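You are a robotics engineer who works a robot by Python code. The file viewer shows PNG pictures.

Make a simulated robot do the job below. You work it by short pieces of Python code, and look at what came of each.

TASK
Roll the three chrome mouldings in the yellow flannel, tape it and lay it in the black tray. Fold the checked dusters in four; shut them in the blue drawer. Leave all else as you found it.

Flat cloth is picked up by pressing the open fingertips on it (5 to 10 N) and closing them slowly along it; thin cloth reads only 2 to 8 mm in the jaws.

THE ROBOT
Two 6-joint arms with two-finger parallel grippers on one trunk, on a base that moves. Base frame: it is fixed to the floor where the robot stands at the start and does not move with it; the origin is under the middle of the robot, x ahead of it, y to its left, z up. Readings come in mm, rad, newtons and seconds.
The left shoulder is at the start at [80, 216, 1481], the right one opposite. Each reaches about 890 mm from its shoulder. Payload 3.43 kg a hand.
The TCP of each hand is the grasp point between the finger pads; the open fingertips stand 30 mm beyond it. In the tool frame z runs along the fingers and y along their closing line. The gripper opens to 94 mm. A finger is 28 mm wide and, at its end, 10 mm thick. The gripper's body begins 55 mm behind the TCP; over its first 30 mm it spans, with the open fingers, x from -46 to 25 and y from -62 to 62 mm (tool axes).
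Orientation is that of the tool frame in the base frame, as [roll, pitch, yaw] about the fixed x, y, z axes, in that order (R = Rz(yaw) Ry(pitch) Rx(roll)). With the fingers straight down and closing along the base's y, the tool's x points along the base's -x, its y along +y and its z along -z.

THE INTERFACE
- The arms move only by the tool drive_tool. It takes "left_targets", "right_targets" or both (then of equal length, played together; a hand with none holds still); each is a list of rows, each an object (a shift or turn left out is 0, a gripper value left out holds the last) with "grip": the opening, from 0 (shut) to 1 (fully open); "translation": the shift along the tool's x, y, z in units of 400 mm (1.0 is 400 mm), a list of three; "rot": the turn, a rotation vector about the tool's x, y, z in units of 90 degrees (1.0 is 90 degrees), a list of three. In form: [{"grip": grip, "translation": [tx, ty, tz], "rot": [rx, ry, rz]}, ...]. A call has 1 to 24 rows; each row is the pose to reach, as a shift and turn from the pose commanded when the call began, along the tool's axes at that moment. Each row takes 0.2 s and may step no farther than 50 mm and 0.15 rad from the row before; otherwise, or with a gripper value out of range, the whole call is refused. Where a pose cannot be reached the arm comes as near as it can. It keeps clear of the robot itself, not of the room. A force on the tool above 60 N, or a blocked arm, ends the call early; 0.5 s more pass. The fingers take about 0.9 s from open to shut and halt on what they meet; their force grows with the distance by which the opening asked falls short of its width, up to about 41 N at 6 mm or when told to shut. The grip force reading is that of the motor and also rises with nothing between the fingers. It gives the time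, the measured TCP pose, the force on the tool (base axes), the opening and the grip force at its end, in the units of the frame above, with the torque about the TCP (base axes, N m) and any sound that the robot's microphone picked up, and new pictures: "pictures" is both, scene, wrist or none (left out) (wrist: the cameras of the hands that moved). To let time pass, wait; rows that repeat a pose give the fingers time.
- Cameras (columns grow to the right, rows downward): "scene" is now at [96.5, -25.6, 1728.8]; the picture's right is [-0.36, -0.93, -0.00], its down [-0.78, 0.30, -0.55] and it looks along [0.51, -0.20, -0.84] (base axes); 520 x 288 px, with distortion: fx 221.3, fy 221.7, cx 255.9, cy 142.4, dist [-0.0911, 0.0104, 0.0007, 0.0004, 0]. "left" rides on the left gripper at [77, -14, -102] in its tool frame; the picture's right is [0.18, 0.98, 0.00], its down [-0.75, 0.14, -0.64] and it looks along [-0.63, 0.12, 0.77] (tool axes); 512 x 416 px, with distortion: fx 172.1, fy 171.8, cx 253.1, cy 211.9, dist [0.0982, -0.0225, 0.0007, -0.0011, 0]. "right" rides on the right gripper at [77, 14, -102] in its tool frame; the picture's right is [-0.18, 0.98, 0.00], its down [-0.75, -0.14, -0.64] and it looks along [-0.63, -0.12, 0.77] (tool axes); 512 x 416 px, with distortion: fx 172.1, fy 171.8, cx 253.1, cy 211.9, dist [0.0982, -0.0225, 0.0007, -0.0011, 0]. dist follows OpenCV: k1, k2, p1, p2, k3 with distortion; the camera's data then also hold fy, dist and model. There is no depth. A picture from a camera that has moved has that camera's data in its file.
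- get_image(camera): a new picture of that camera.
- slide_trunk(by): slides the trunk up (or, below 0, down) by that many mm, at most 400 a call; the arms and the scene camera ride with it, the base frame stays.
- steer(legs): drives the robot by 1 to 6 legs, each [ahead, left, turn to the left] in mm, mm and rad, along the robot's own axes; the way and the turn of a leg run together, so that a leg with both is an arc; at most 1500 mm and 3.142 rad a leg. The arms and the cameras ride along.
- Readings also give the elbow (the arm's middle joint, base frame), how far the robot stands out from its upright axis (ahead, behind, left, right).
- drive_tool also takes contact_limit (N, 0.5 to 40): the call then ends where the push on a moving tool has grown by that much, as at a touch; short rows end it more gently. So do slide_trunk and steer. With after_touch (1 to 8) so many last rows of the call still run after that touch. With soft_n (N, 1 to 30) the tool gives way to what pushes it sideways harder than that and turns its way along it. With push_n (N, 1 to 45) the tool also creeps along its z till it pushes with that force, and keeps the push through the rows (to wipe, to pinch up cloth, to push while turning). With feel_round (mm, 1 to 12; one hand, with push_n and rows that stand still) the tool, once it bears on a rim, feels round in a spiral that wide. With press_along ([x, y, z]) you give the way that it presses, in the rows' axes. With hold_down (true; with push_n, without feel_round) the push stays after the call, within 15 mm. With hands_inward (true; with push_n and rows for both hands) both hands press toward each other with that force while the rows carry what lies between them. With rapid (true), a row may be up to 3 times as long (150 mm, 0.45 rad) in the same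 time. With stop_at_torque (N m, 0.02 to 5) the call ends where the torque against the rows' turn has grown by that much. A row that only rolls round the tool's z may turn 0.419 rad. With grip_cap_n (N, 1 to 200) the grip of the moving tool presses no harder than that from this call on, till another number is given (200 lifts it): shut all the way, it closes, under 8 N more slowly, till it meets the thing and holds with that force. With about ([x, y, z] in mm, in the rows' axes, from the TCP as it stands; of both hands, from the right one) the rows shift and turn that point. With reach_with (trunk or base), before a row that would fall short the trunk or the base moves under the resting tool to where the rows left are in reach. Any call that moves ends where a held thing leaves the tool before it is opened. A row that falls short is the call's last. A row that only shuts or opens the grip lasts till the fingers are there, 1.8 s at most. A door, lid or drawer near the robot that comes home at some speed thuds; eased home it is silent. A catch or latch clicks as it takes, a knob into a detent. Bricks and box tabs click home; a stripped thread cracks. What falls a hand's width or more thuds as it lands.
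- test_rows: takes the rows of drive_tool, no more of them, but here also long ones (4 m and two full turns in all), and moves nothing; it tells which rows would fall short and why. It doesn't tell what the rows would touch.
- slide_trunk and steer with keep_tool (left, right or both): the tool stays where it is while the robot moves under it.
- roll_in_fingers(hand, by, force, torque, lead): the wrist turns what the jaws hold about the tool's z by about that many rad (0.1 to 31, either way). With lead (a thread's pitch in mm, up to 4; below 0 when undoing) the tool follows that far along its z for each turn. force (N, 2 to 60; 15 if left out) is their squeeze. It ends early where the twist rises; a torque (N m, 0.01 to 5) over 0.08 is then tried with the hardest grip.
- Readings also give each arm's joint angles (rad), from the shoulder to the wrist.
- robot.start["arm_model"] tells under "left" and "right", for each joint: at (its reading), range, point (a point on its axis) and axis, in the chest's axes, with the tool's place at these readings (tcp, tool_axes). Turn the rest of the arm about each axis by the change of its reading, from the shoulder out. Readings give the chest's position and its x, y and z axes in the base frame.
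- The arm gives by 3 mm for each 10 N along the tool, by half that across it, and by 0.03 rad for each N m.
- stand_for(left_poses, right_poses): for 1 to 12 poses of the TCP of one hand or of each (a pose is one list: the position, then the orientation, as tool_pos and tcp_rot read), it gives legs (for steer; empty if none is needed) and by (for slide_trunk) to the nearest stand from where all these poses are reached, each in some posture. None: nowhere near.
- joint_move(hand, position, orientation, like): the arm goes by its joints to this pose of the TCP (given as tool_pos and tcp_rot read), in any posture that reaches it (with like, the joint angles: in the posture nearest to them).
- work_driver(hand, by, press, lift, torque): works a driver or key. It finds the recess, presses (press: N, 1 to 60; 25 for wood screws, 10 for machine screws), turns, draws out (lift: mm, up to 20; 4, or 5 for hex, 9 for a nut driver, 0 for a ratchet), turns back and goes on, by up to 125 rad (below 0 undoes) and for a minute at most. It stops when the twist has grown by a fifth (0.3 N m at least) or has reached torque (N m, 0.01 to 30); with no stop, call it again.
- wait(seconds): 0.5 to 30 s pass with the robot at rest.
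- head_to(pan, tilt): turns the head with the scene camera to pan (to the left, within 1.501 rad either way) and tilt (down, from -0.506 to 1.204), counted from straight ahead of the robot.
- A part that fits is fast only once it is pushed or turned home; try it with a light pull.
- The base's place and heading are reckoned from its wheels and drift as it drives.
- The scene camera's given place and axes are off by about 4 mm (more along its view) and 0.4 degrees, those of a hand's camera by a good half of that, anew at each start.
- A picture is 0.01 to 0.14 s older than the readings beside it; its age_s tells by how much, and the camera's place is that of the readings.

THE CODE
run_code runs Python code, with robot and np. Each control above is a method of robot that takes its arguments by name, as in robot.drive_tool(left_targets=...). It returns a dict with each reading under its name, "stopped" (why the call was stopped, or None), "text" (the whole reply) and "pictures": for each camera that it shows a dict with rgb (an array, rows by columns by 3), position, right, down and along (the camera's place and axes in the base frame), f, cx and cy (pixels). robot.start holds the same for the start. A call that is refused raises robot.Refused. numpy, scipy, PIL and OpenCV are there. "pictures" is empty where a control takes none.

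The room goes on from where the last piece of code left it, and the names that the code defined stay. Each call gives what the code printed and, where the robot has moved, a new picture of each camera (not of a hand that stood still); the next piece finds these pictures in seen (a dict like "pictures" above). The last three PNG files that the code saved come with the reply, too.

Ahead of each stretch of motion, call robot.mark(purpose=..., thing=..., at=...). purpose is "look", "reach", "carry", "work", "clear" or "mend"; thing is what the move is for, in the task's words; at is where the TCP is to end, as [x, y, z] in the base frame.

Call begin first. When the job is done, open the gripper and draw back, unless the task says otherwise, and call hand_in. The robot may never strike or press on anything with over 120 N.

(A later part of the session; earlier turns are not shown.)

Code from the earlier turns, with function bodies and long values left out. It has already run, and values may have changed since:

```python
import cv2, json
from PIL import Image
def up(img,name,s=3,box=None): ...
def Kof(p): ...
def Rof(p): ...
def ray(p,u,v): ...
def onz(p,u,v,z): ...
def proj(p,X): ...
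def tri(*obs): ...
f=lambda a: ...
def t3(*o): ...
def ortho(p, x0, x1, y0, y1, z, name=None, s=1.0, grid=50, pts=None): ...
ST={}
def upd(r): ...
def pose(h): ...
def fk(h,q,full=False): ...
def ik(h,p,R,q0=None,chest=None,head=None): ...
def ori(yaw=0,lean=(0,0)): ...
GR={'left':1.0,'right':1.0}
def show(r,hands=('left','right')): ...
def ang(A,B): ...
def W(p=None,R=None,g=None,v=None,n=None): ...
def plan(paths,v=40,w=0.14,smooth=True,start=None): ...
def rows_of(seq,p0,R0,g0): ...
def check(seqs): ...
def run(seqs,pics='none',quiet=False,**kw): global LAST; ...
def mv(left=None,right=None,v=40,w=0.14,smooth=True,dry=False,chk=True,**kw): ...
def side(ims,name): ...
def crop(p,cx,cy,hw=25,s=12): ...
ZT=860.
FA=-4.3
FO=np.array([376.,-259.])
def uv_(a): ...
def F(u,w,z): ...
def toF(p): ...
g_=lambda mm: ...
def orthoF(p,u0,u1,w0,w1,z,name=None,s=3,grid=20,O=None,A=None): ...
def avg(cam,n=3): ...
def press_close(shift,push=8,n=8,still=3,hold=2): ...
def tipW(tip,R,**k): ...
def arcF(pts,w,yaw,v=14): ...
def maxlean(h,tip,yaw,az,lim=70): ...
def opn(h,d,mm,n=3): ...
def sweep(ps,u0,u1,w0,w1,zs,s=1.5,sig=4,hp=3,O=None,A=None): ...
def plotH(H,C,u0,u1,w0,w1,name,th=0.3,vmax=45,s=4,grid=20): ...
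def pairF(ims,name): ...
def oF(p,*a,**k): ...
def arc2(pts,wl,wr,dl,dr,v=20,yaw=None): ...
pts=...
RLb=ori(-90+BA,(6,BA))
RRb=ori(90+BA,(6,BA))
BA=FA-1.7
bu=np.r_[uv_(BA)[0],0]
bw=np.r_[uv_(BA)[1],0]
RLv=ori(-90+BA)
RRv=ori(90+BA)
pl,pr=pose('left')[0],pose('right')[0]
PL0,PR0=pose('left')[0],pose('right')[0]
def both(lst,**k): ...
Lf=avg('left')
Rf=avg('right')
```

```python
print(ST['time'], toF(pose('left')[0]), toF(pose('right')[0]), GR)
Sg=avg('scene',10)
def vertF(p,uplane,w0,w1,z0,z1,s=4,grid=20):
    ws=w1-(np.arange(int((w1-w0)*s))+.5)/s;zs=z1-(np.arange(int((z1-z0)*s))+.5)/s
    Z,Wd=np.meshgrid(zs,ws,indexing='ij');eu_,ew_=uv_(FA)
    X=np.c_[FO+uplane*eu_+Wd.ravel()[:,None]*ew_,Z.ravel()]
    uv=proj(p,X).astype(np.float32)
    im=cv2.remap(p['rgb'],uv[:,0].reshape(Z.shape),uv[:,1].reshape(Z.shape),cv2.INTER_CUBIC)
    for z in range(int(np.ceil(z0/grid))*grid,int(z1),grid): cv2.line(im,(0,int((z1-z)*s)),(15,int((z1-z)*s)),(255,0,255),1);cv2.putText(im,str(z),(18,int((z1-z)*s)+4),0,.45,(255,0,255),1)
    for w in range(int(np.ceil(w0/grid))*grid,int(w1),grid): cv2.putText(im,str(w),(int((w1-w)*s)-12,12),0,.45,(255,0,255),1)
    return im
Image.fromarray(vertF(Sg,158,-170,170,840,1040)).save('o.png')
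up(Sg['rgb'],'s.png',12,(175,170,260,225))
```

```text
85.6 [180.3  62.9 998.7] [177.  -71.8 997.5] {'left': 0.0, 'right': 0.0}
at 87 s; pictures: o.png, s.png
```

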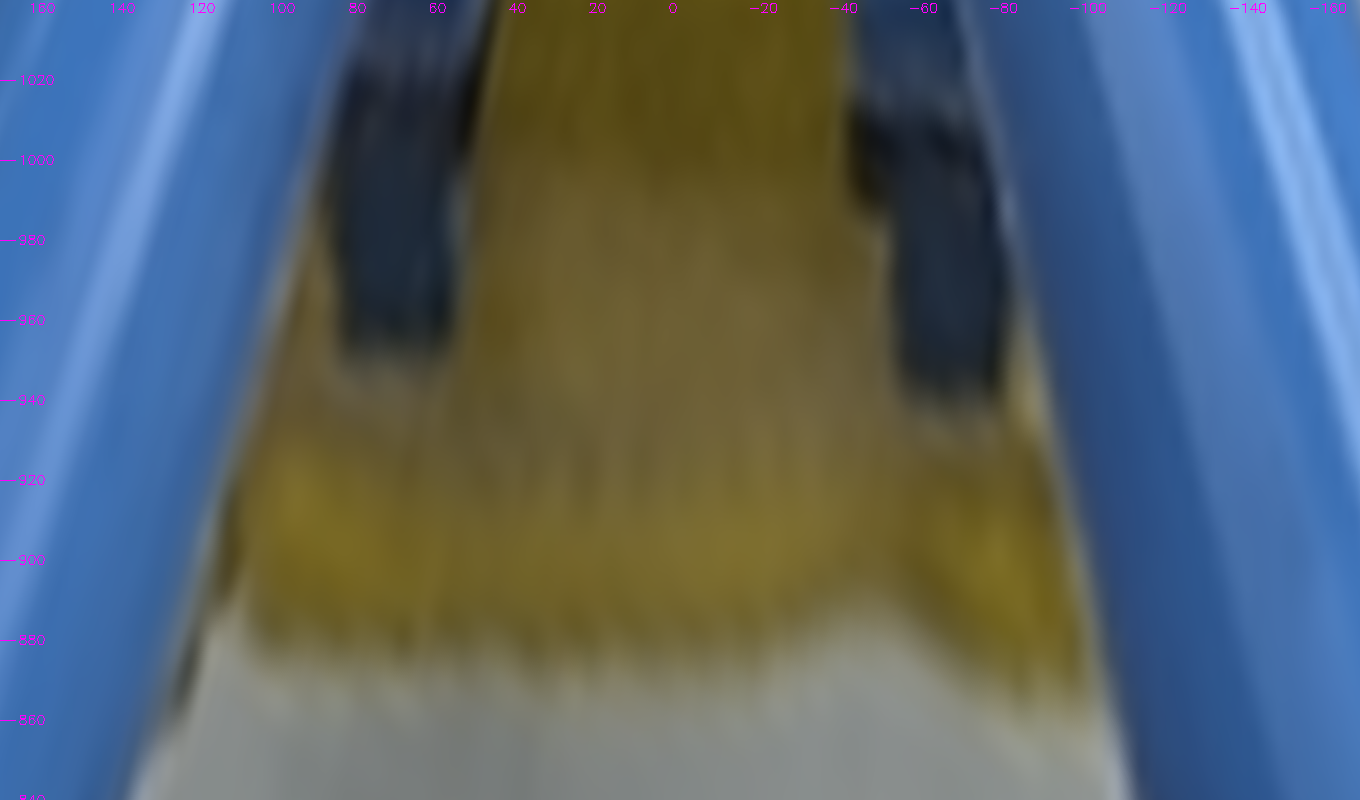

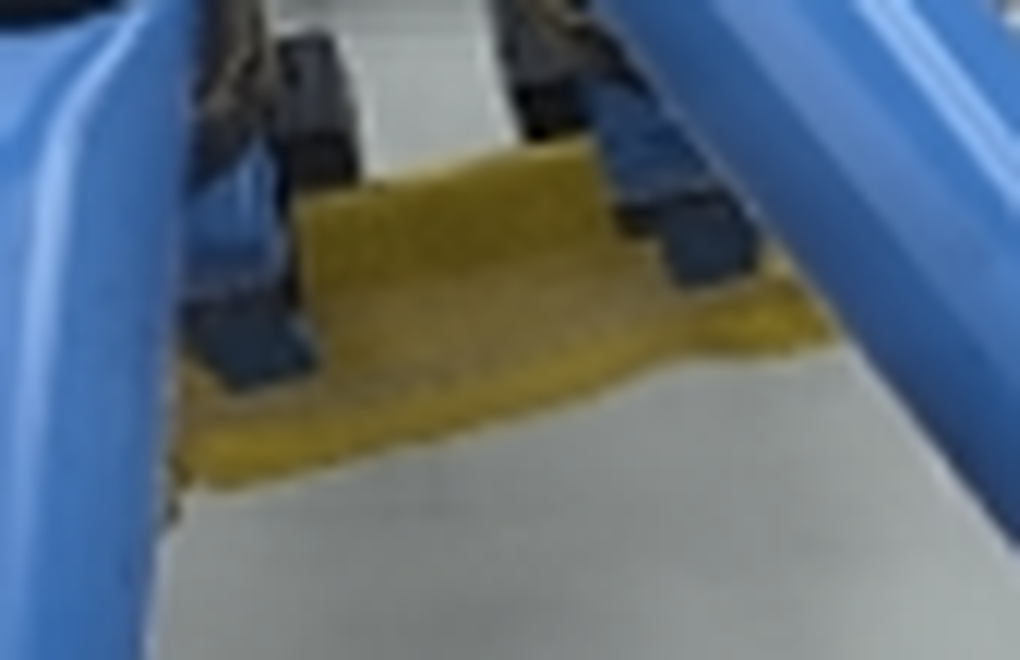

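```python
robot.mark(purpose='work',thing='flannel roll, wind the tail under it',at=(PL0+22*bu+[0,0,4]).tolist())
r=both([(128,88,18),(122,72,12),(100,60,12),(72,43,14),(48,24,14),(30,10,10),(24,3.5,5)])
Lf=avg('left');Rf=avg('right')
up(Lf['rgb'],'l.png',2);up(Rf['rgb'],'r.png',2)
side([oF(Lf,40,220,-20,170,863,s=3.5),oF(Rf,40,220,-170,20,863,s=3.5)],'o.png')
```

```text
t 90.5 stopped: None
  left [484.1, -201.0, 895.7] [3.133, -0.004, 1.466] F [-1.3, 2.0, -0.6] open 38.7 gf 13.7 q [-0.38, -0.08, 0.0, 1.71, -0.01, -1.63, -1.23]
  right [470.3, -334.7, 896.0] [-3.133, -0.004, -1.677] F [0.3, -2.5, 3.3] open 37.4 gf 15.7 q [-0.53, -0.02, 0.0, 1.66, -0.01, -1.63, -1.0]
  >> left joints allow a turn about the tool's z of: [1.745, -4.189] | right joints allow a turn about the tool's z of: [4.014, -1.92]
at 91 s; pictures: scene, right, left, l.png, r.png, o.png
```

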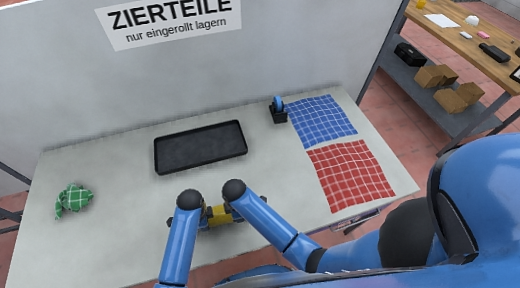

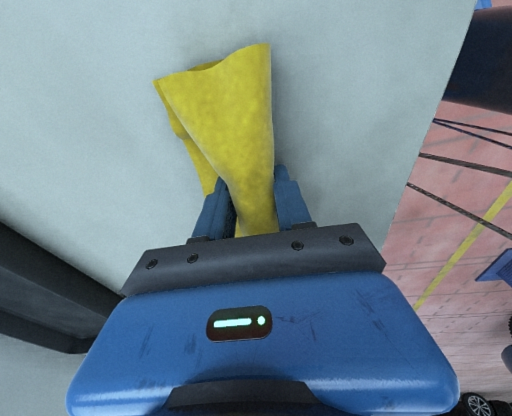

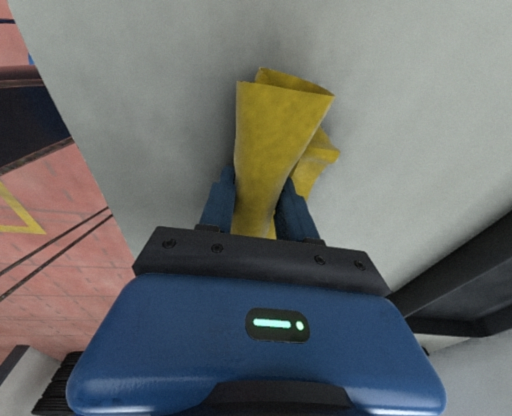

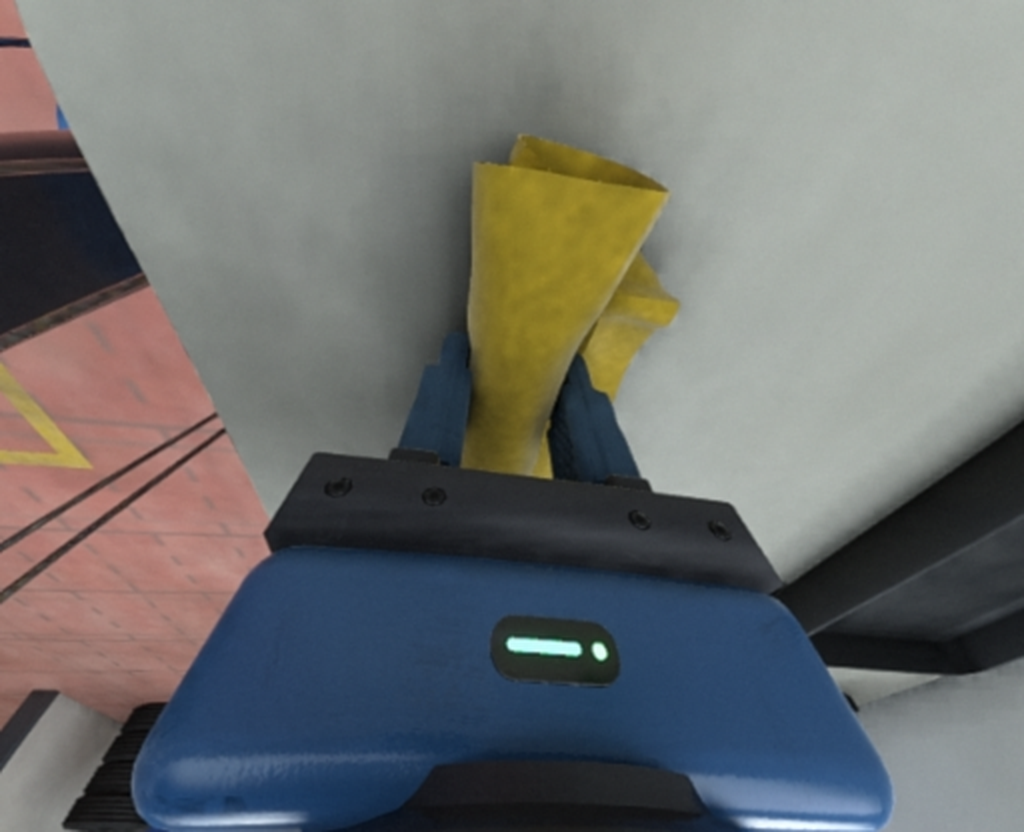

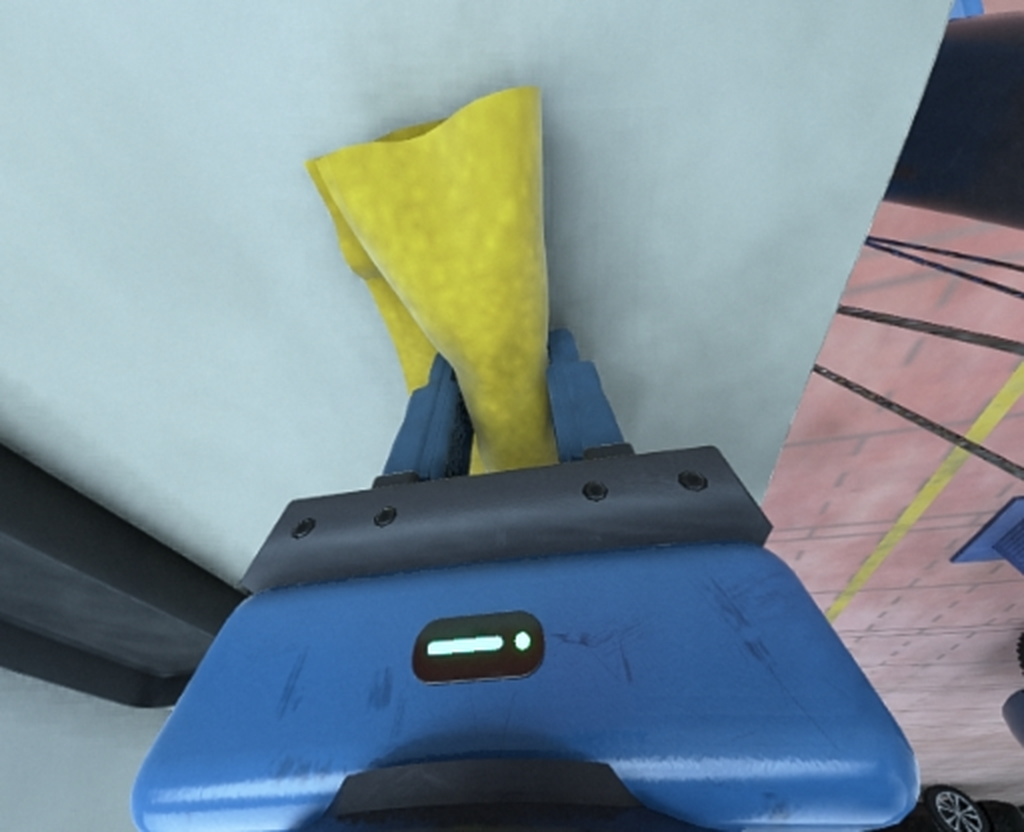

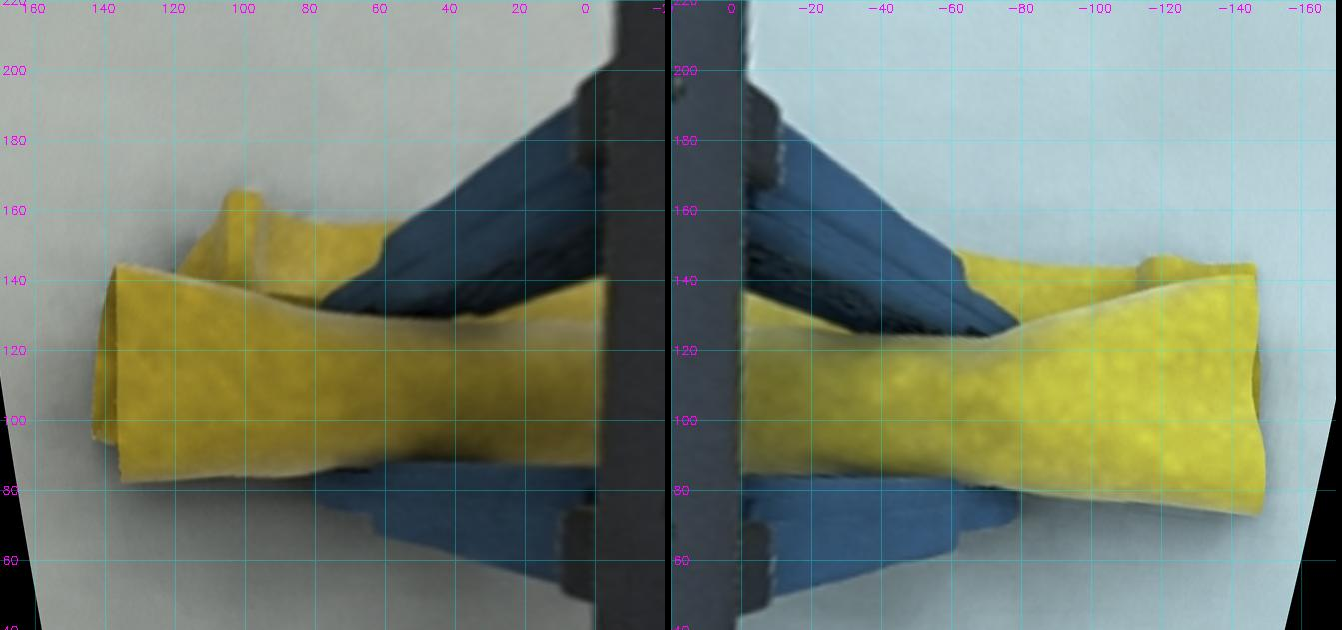

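```python
robot.mark(purpose='work',thing='flannel roll, stroke the hem open',at=(PL0-22*bu+[0,0,4]).tolist())
r=both([(14,6,8),(-22,6,8),(-26,3.5,4)])
Lf=avg('left');Rf=avg('right')
side([oF(Lf,-10,170,-20,170,863,s=3.5),oF(Rf,-10,170,-170,20,863,s=3.5)],'o.png')
up(avg('scene',6)['rgb'],'s.png',10,(165,190,280,250))
```

```text
t 92.9 stopped: None
  left [435.0, -196.3, 895.7] [3.131, -0.005, 1.466] F [-0.7, 3.2, -1.6] open 38.7 gf 13.5 q [-0.44, -0.2, 0.0, 1.84, -0.01, -1.62, -1.17]
  right [421.3, -329.8, 896.3] [-3.135, -0.005, -1.677] F [-0.1, -3.2, 3.8] open 37.4 gf 15.4 q [-0.62, -0.13, 0.0, 1.78, -0.01, -1.64, -0.91]
  >> left joints allow a turn about the tool's z of: [1.745, -4.189] | right joints allow a turn about the tool's z of: [3.84, -2.094]
at 93 s; pictures: scene, right, left, o.png, s.png
```

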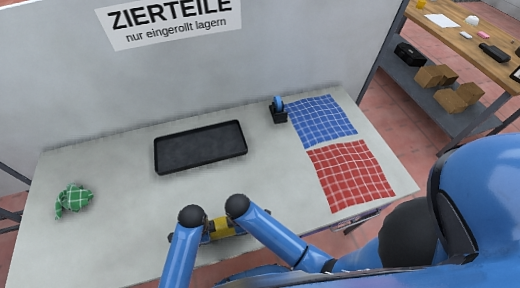

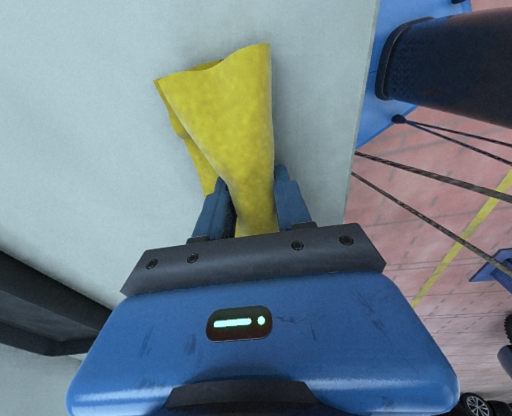

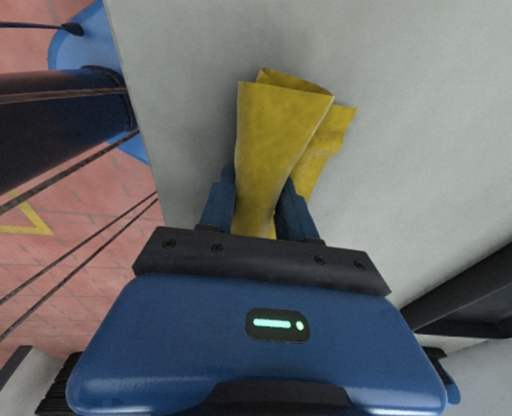

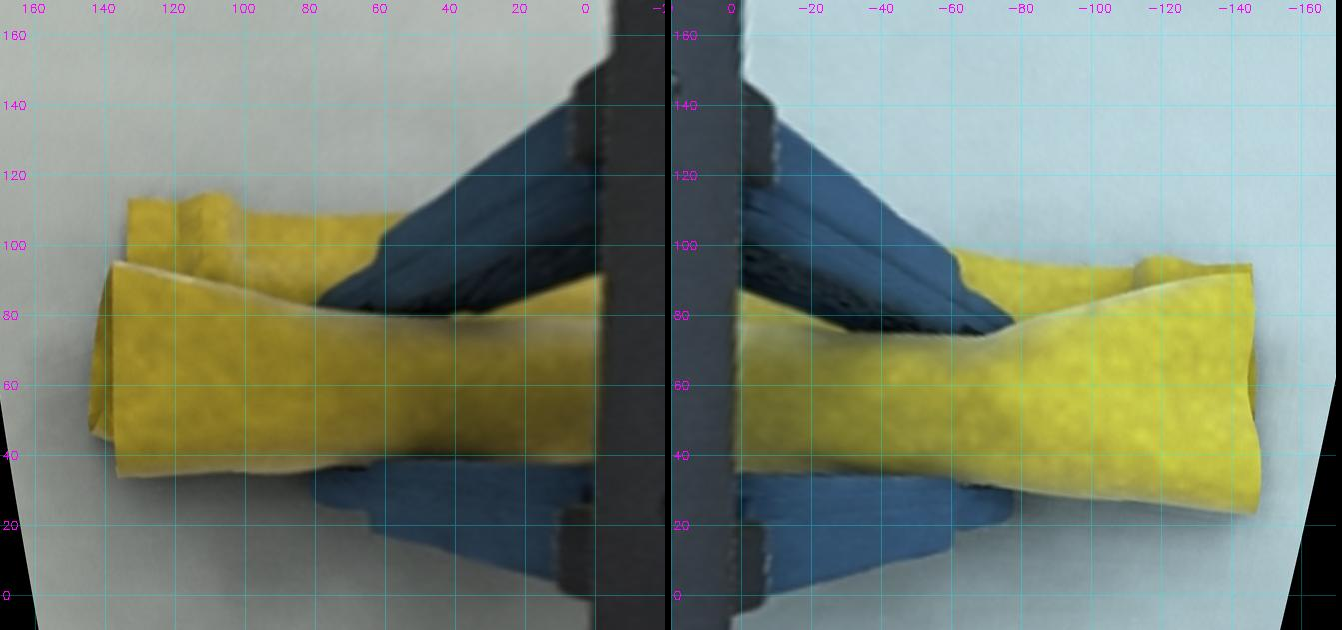

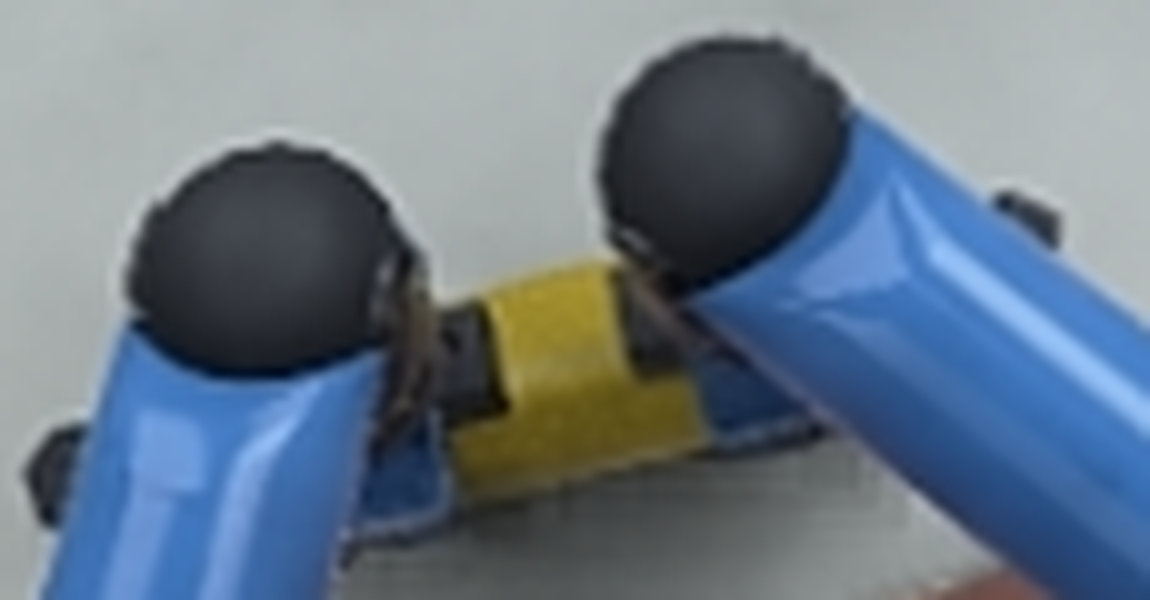

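```python
robot.mark(purpose='clear',thing='flannel roll',at=F(100,95,945).tolist())
pl,pr=pose('left')[0],pose('right')[0]
r=mv(left=[W(pl+[0,0,-1.5],n=1),W(g=g_(50),n=3),W(n=1)],right=[W(pr+[0,0,-1.5],n=1),W(g=g_(50),n=3),W(n=1)],grip_cap_n=200,quiet=True)
R0=ori(BA)
r=mv(left=[W(pl+[0,0,48],v=16),W(F(100,98,948),R0,g_(34))],right=[W(pr+[0,0,48],v=16),W(F(92,-98,948),R0,g_(34))])
Lf=avg('left',6);Rf=avg('right',6)
side([oF(Lf,-10,170,-20,170,863,s=3.5),oF(Rf,-10,170,-170,20,863,s=3.5)],'o.png')
up(Lf['rgb'],'l.png',2);up(Rf['rgb'],'r.png',2)
```

```text
t 98.6 stopped: None
  left [483.3, -168.5, 947.5] [3.14, -0.002, 3.04] F [-0.1, -0.6, 0.8] open 33.6 gf 0.1 q [-0.29, -0.1, 0.0, 1.9, 0.0, -1.8, 0.24]
  right [460.4, -363.4, 948.5] [3.138, -0.002, 3.035] F [-1.4, -0.1, 2.7] open 33.9 gf 0.0 q [-0.46, -0.08, 0.0, 1.88, 0.0, -1.8, 0.51]
  >> left joints allow a turn about the tool's z of: [3.142, -2.618] | right joints allow a turn about the tool's z of: [2.443, -3.491]
at 99 s; pictures: scene, right, left, o.png, l.png, r.png
```

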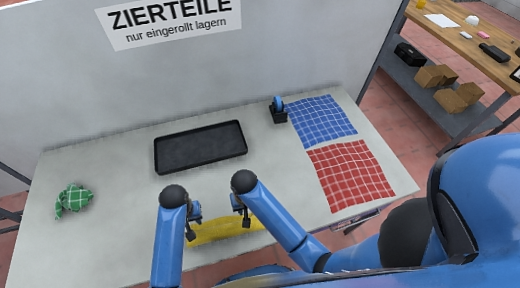

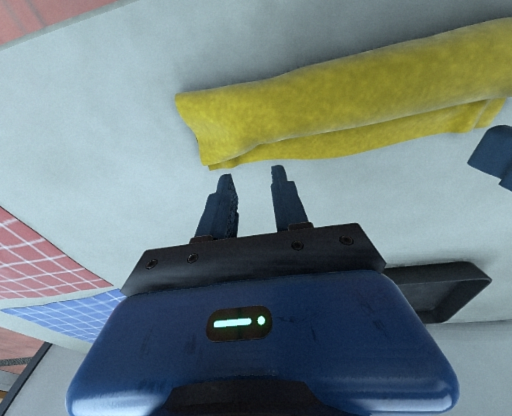

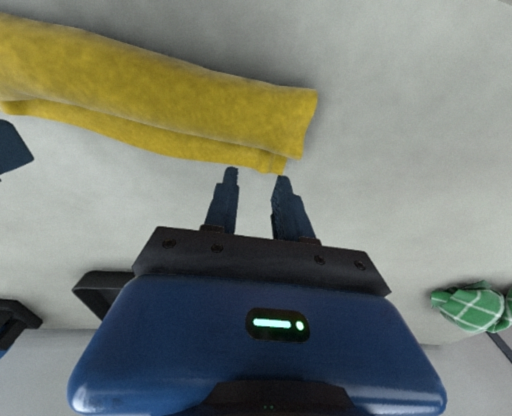

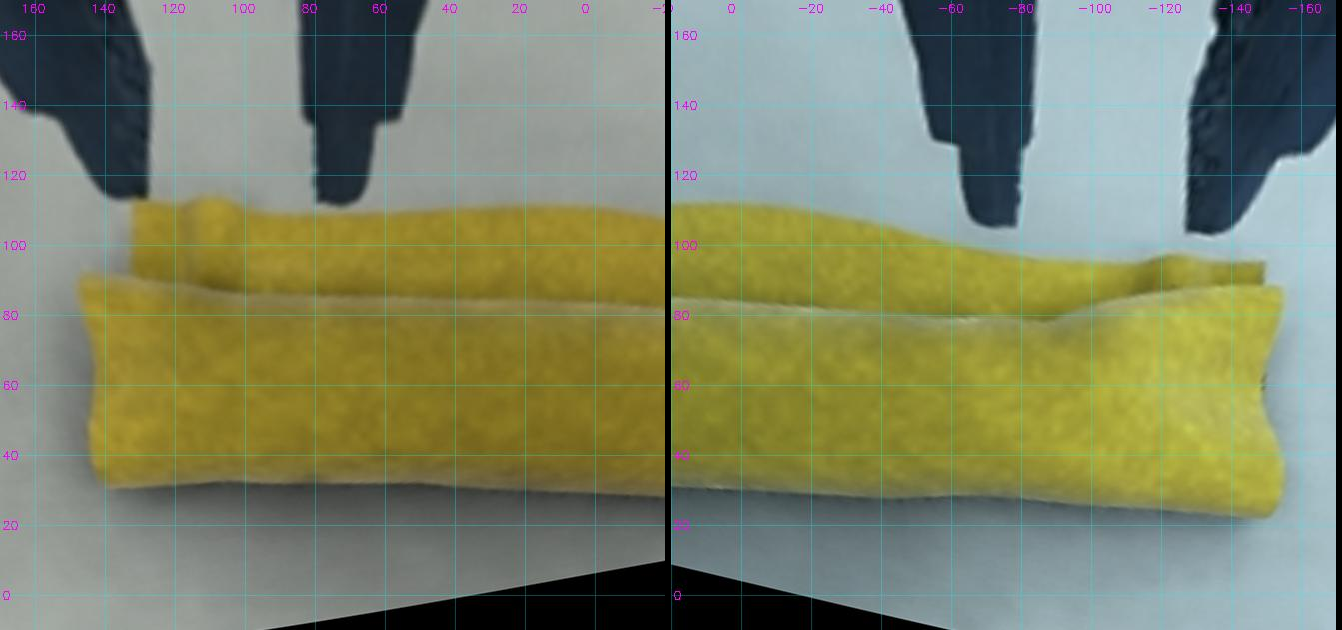

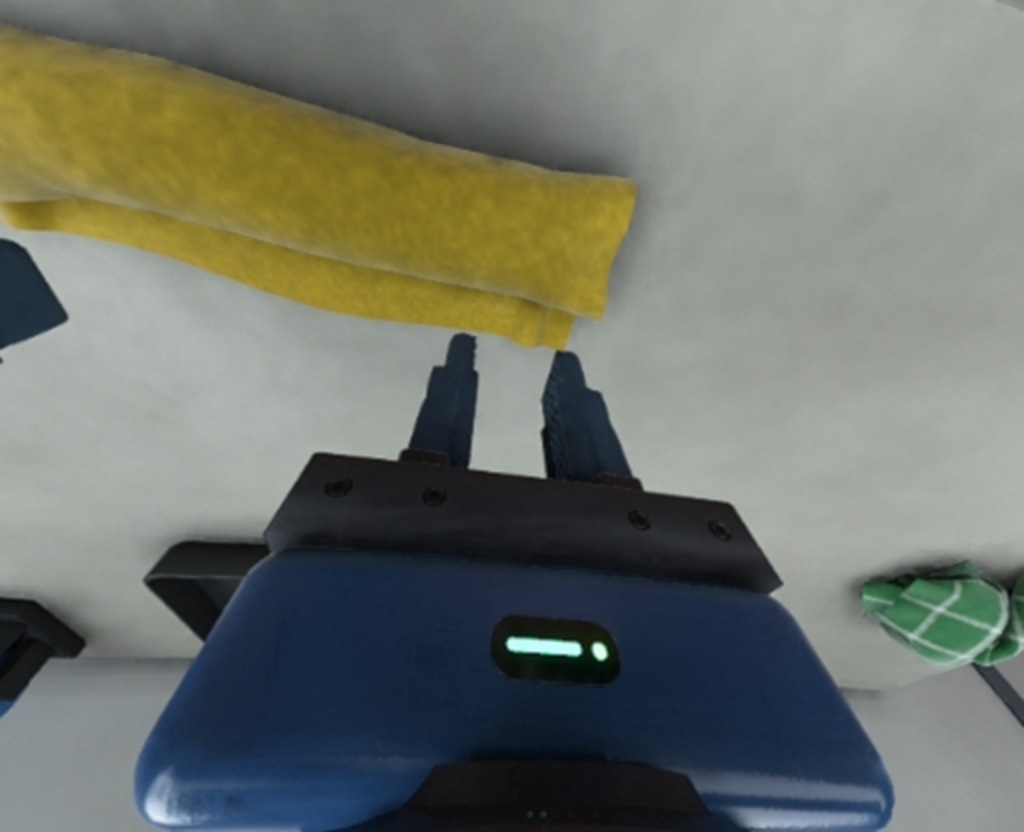

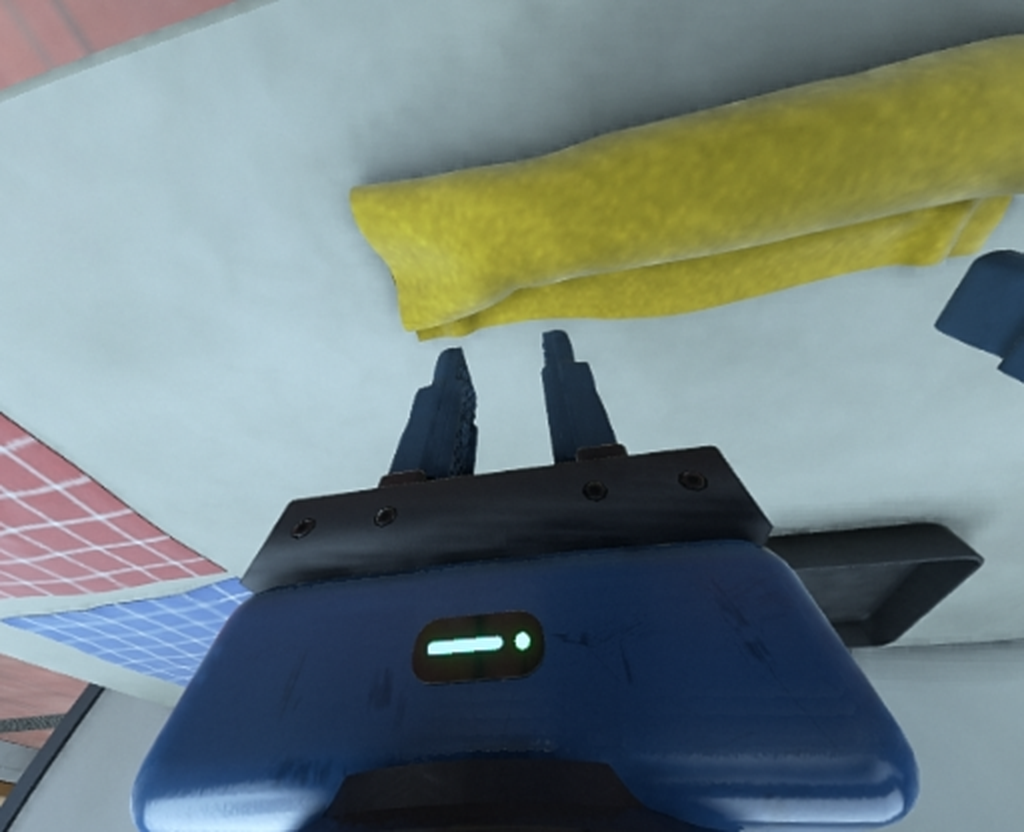

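```python
robot.mark(purpose='reach',thing='yellow flannel, last flap',at=F(110,85,893).tolist())
r=mv(left=[W(F(111,85,915)),W(F(110,85,893),v=12)],right=[W(F(100,-85,915)),W(F(98,-85,893),v=12)],quiet=True)
robot.mark(purpose='work',thing='yellow flannel, wind the last flap onto the top',at=F(60,80,930).tolist())
r=press_close({'left':-6*bw,'right':6*bw})
assert r['left_opening']>2.5 and r['right_opening']>2.5
pts=[(102,0,12,0,0),(96,0,30,8,0),(86,0,50,18,0),(72,0,58,26,0)]
r=mv(**arc2(pts,79,-79,4,-4,v=9,yaw=BA))
Lf=avg('left',4);Rf=avg('right',4)
up(Lf['rgb'],'l.png',2);up(Rf['rgb'],'r.png',2);up(avg('scene',6)['rgb'],'s.png',10,(165,190,280,260))
```

```text
t 108.1 stopped: None
  left [491.8, -189.0, 890.8] [-3.142, 0.0, 3.04] F [-0.5, 0.6, 9.8] open 6.1 gf 27.2 q [-0.34, -0.06, 0.0, 1.68, 0.0, -1.62, 0.29]
  right [467.6, -345.3, 891.2] [3.138, 0.002, 3.042] F [-1.8, -1.7, 7.7] open 1.9 gf 9.1 q [-0.5, -0.04, 0.0, 1.66, 0.0, -1.62, 0.54]
  >> left joints allow a turn about the tool's z of: [3.142, -2.618] | right joints allow a turn about the tool's z of: [2.443, -3.491]
Traceback (most recent call last):
  File "code42", line 6, in <module>
    assert r['left_opening']>2.5 and r['right_opening']>2.5
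           ^^^^^^^^^^^^^^^^^^^^^^^^^^^^^^^^^^^^^^^^^^^^^^^^
AssertionError
at 108 s; pictures: scene, right, left
```

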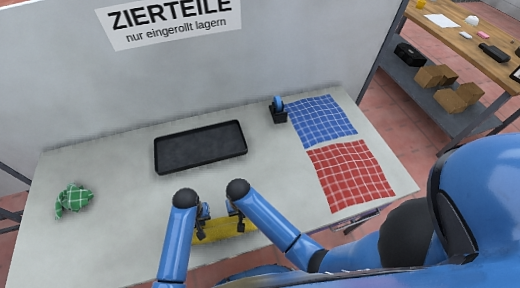

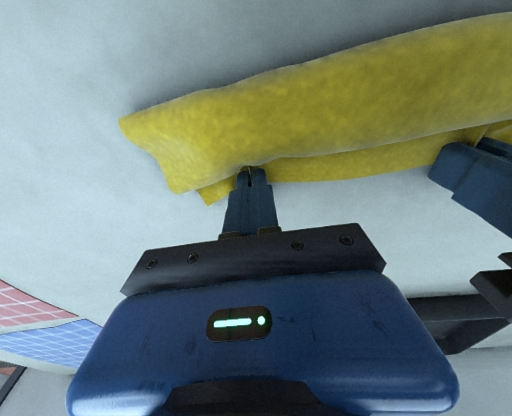

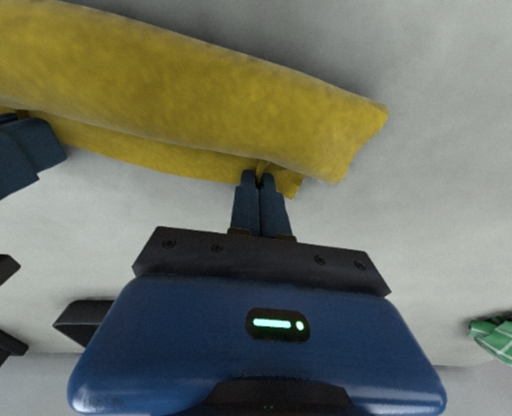

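```python
Lf=avg('left',6);Rf=avg('right',6)
side([crop(Lf,262,175,45,7),crop(Rf,245,175,45,7)],'l.png')
side([oF(Lf,-10,170,-100,170,863,s=3),oF(Rf,-10,170,-170,100,863,s=3)],'o.png')
side([crop(Lf,40,125,40,8),crop(Rf,475,140,37,8)],'r.png')
```

```text
at 108 s; pictures: l.png, o.png, r.png
```

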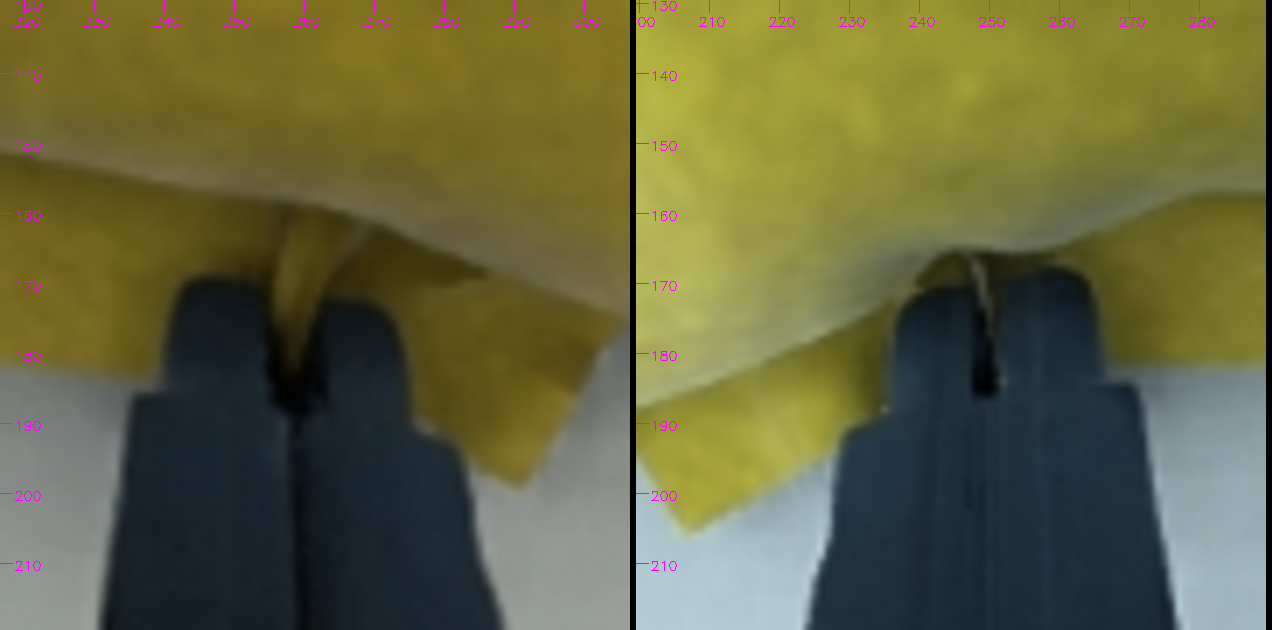

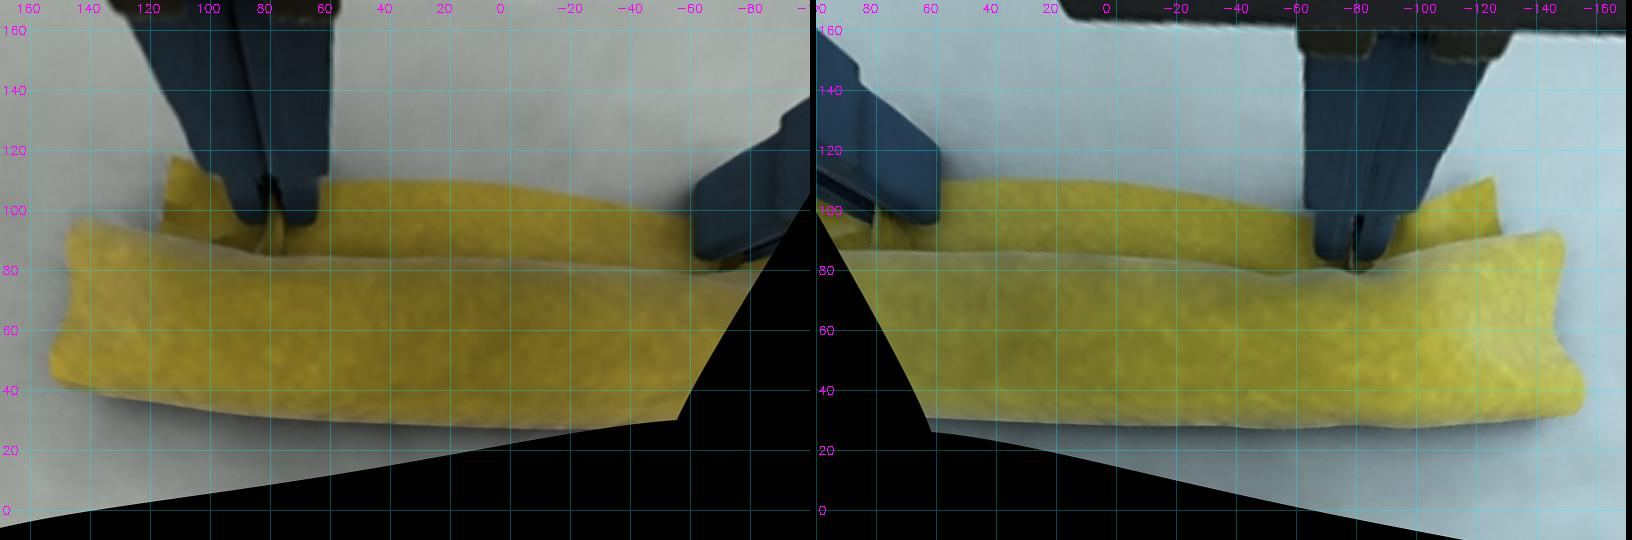

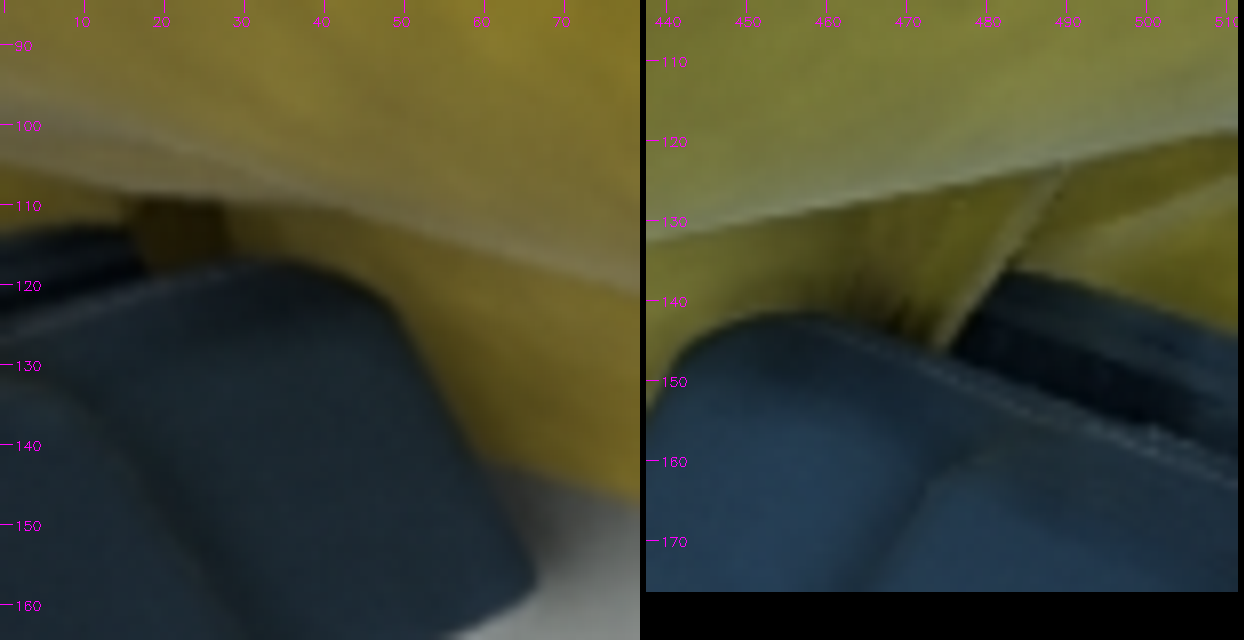

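```python
pts=[(102,0,12,0,0),(96,0,30,8,0),(86,0,50,18,0),(72,0,58,26,0)]
r=mv(**arc2(pts,79,-79,5,-5,v=9,yaw=BA))
Lf=avg('left',4);Rf=avg('right',4)
up(Lf['rgb'],'l.png',2);up(Rf['rgb'],'r.png',2);up(avg('scene',6)['rgb'],'s.png',10,(165,190,280,260))
```

```text
t 110.8 stopped: None
  left [444.1, -184.8, 941.6] [3.129, 0.454, 3.028] F [1.2, 1.5, 0.3] open 5.8 gf 26.7 q [-0.54, -0.42, 0.0, 2.08, -0.23, -1.27, 0.52]
  right [423.8, -341.1, 943.5] [3.124, 0.452, 3.026] F [-2.4, -2.6, 1.2] open 1.9 gf 9.0 q [-0.79, -0.34, 0.0, 2.03, -0.33, -1.38, 0.85]
  >> left joints allow a turn about the tool's z of: [3.491, -2.443] | right joints allow a turn about the tool's z of: [2.094, -3.84]
at 111 s; pictures: scene, right, left, l.png, r.png, s.png
```

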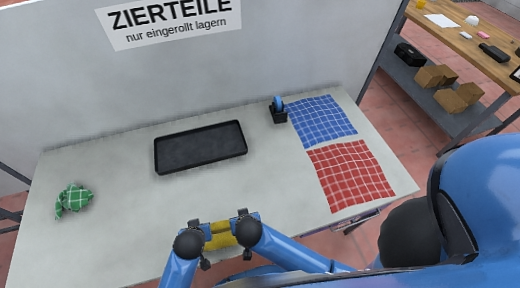

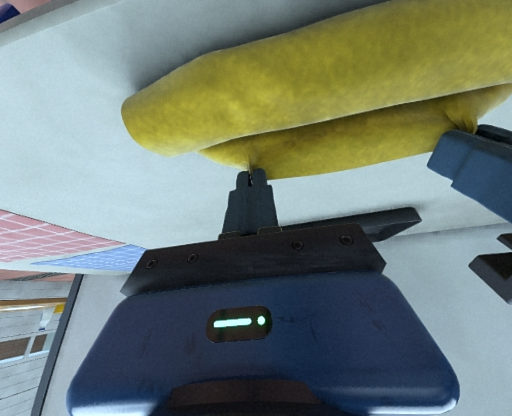

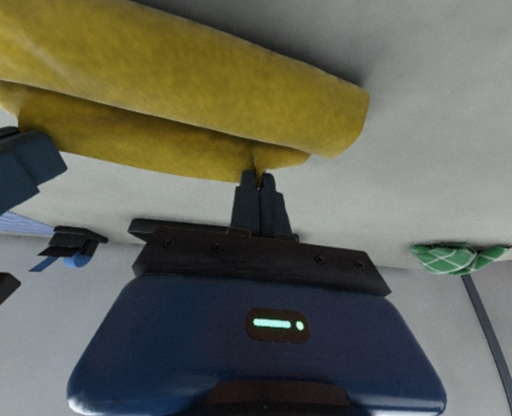

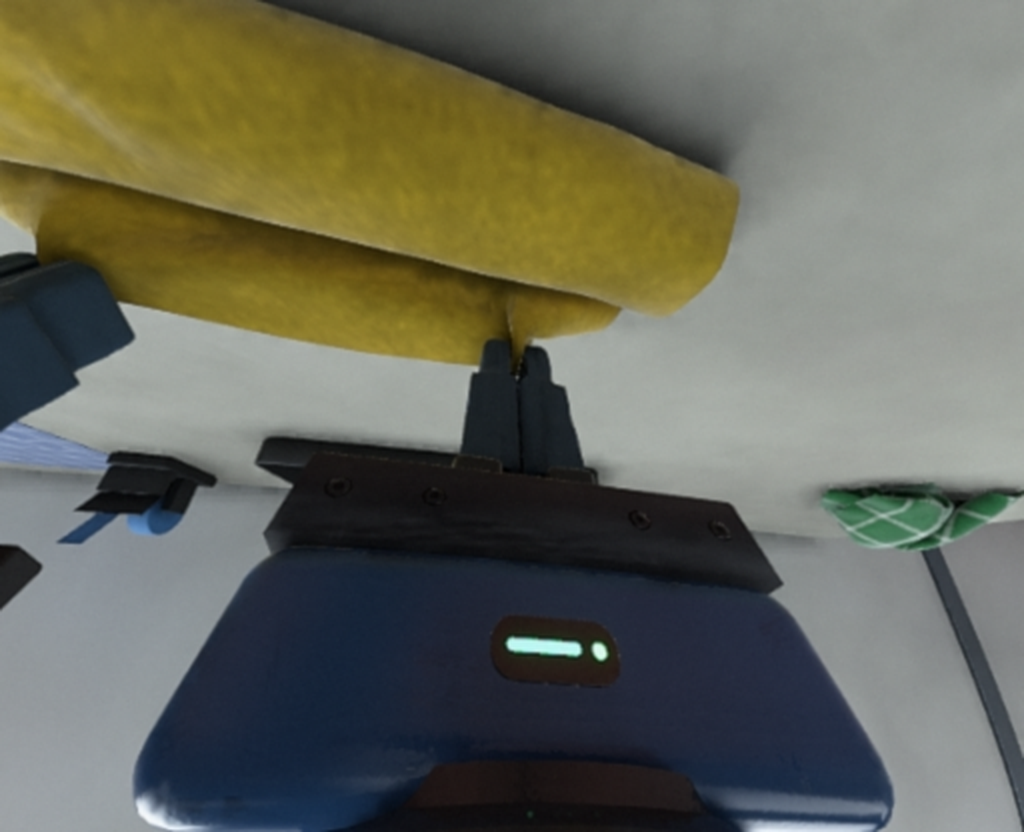

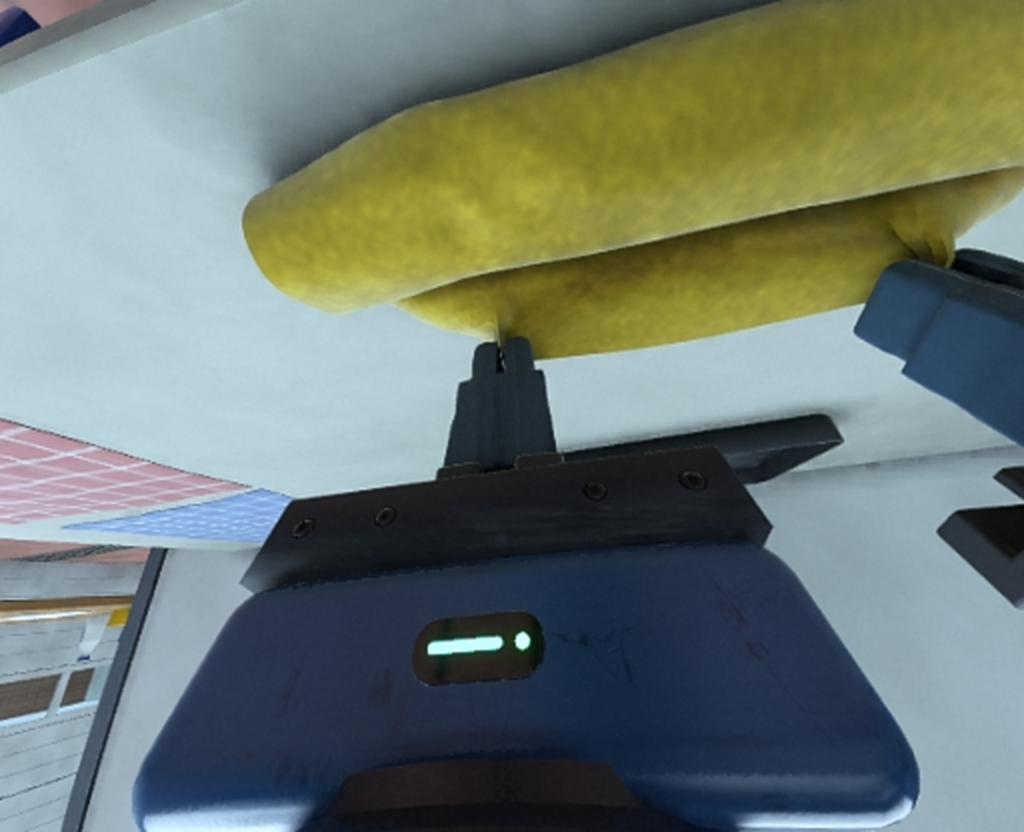

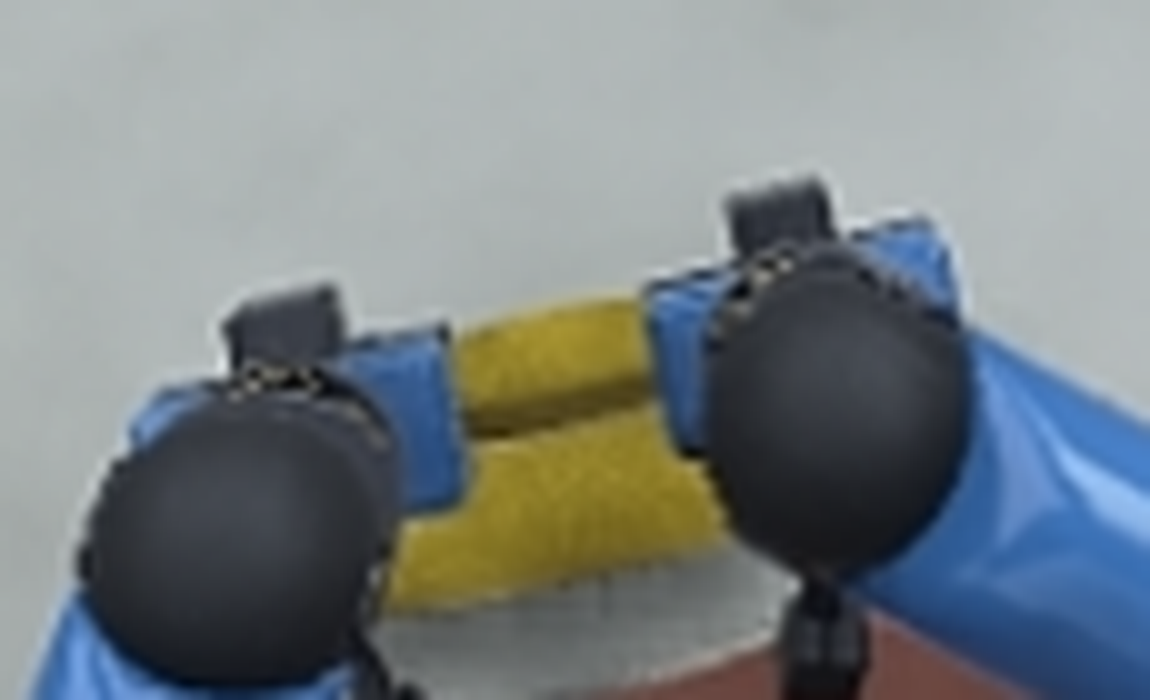

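```python
Sg=avg('scene',6)
side([oF(Sg,-50,130,-110,110,880,s=4)],'s.png')
side([oF(Lf,-50,130,-100,170,880,s=3),oF(Rf,-50,130,-170,100,880,s=3)],'o.png')
H,C=sweep([avg('left',8),avg('right',8)],-20,120,-100,100,np.arange(855,930,0.8),sig=3.5)
plotH(H+3.5,C,-20,120,-100,100,'l.png',vmax=60,th=0.3,s=5)
```

```text
at 111 s; pictures: s.png, o.png, l.png
```

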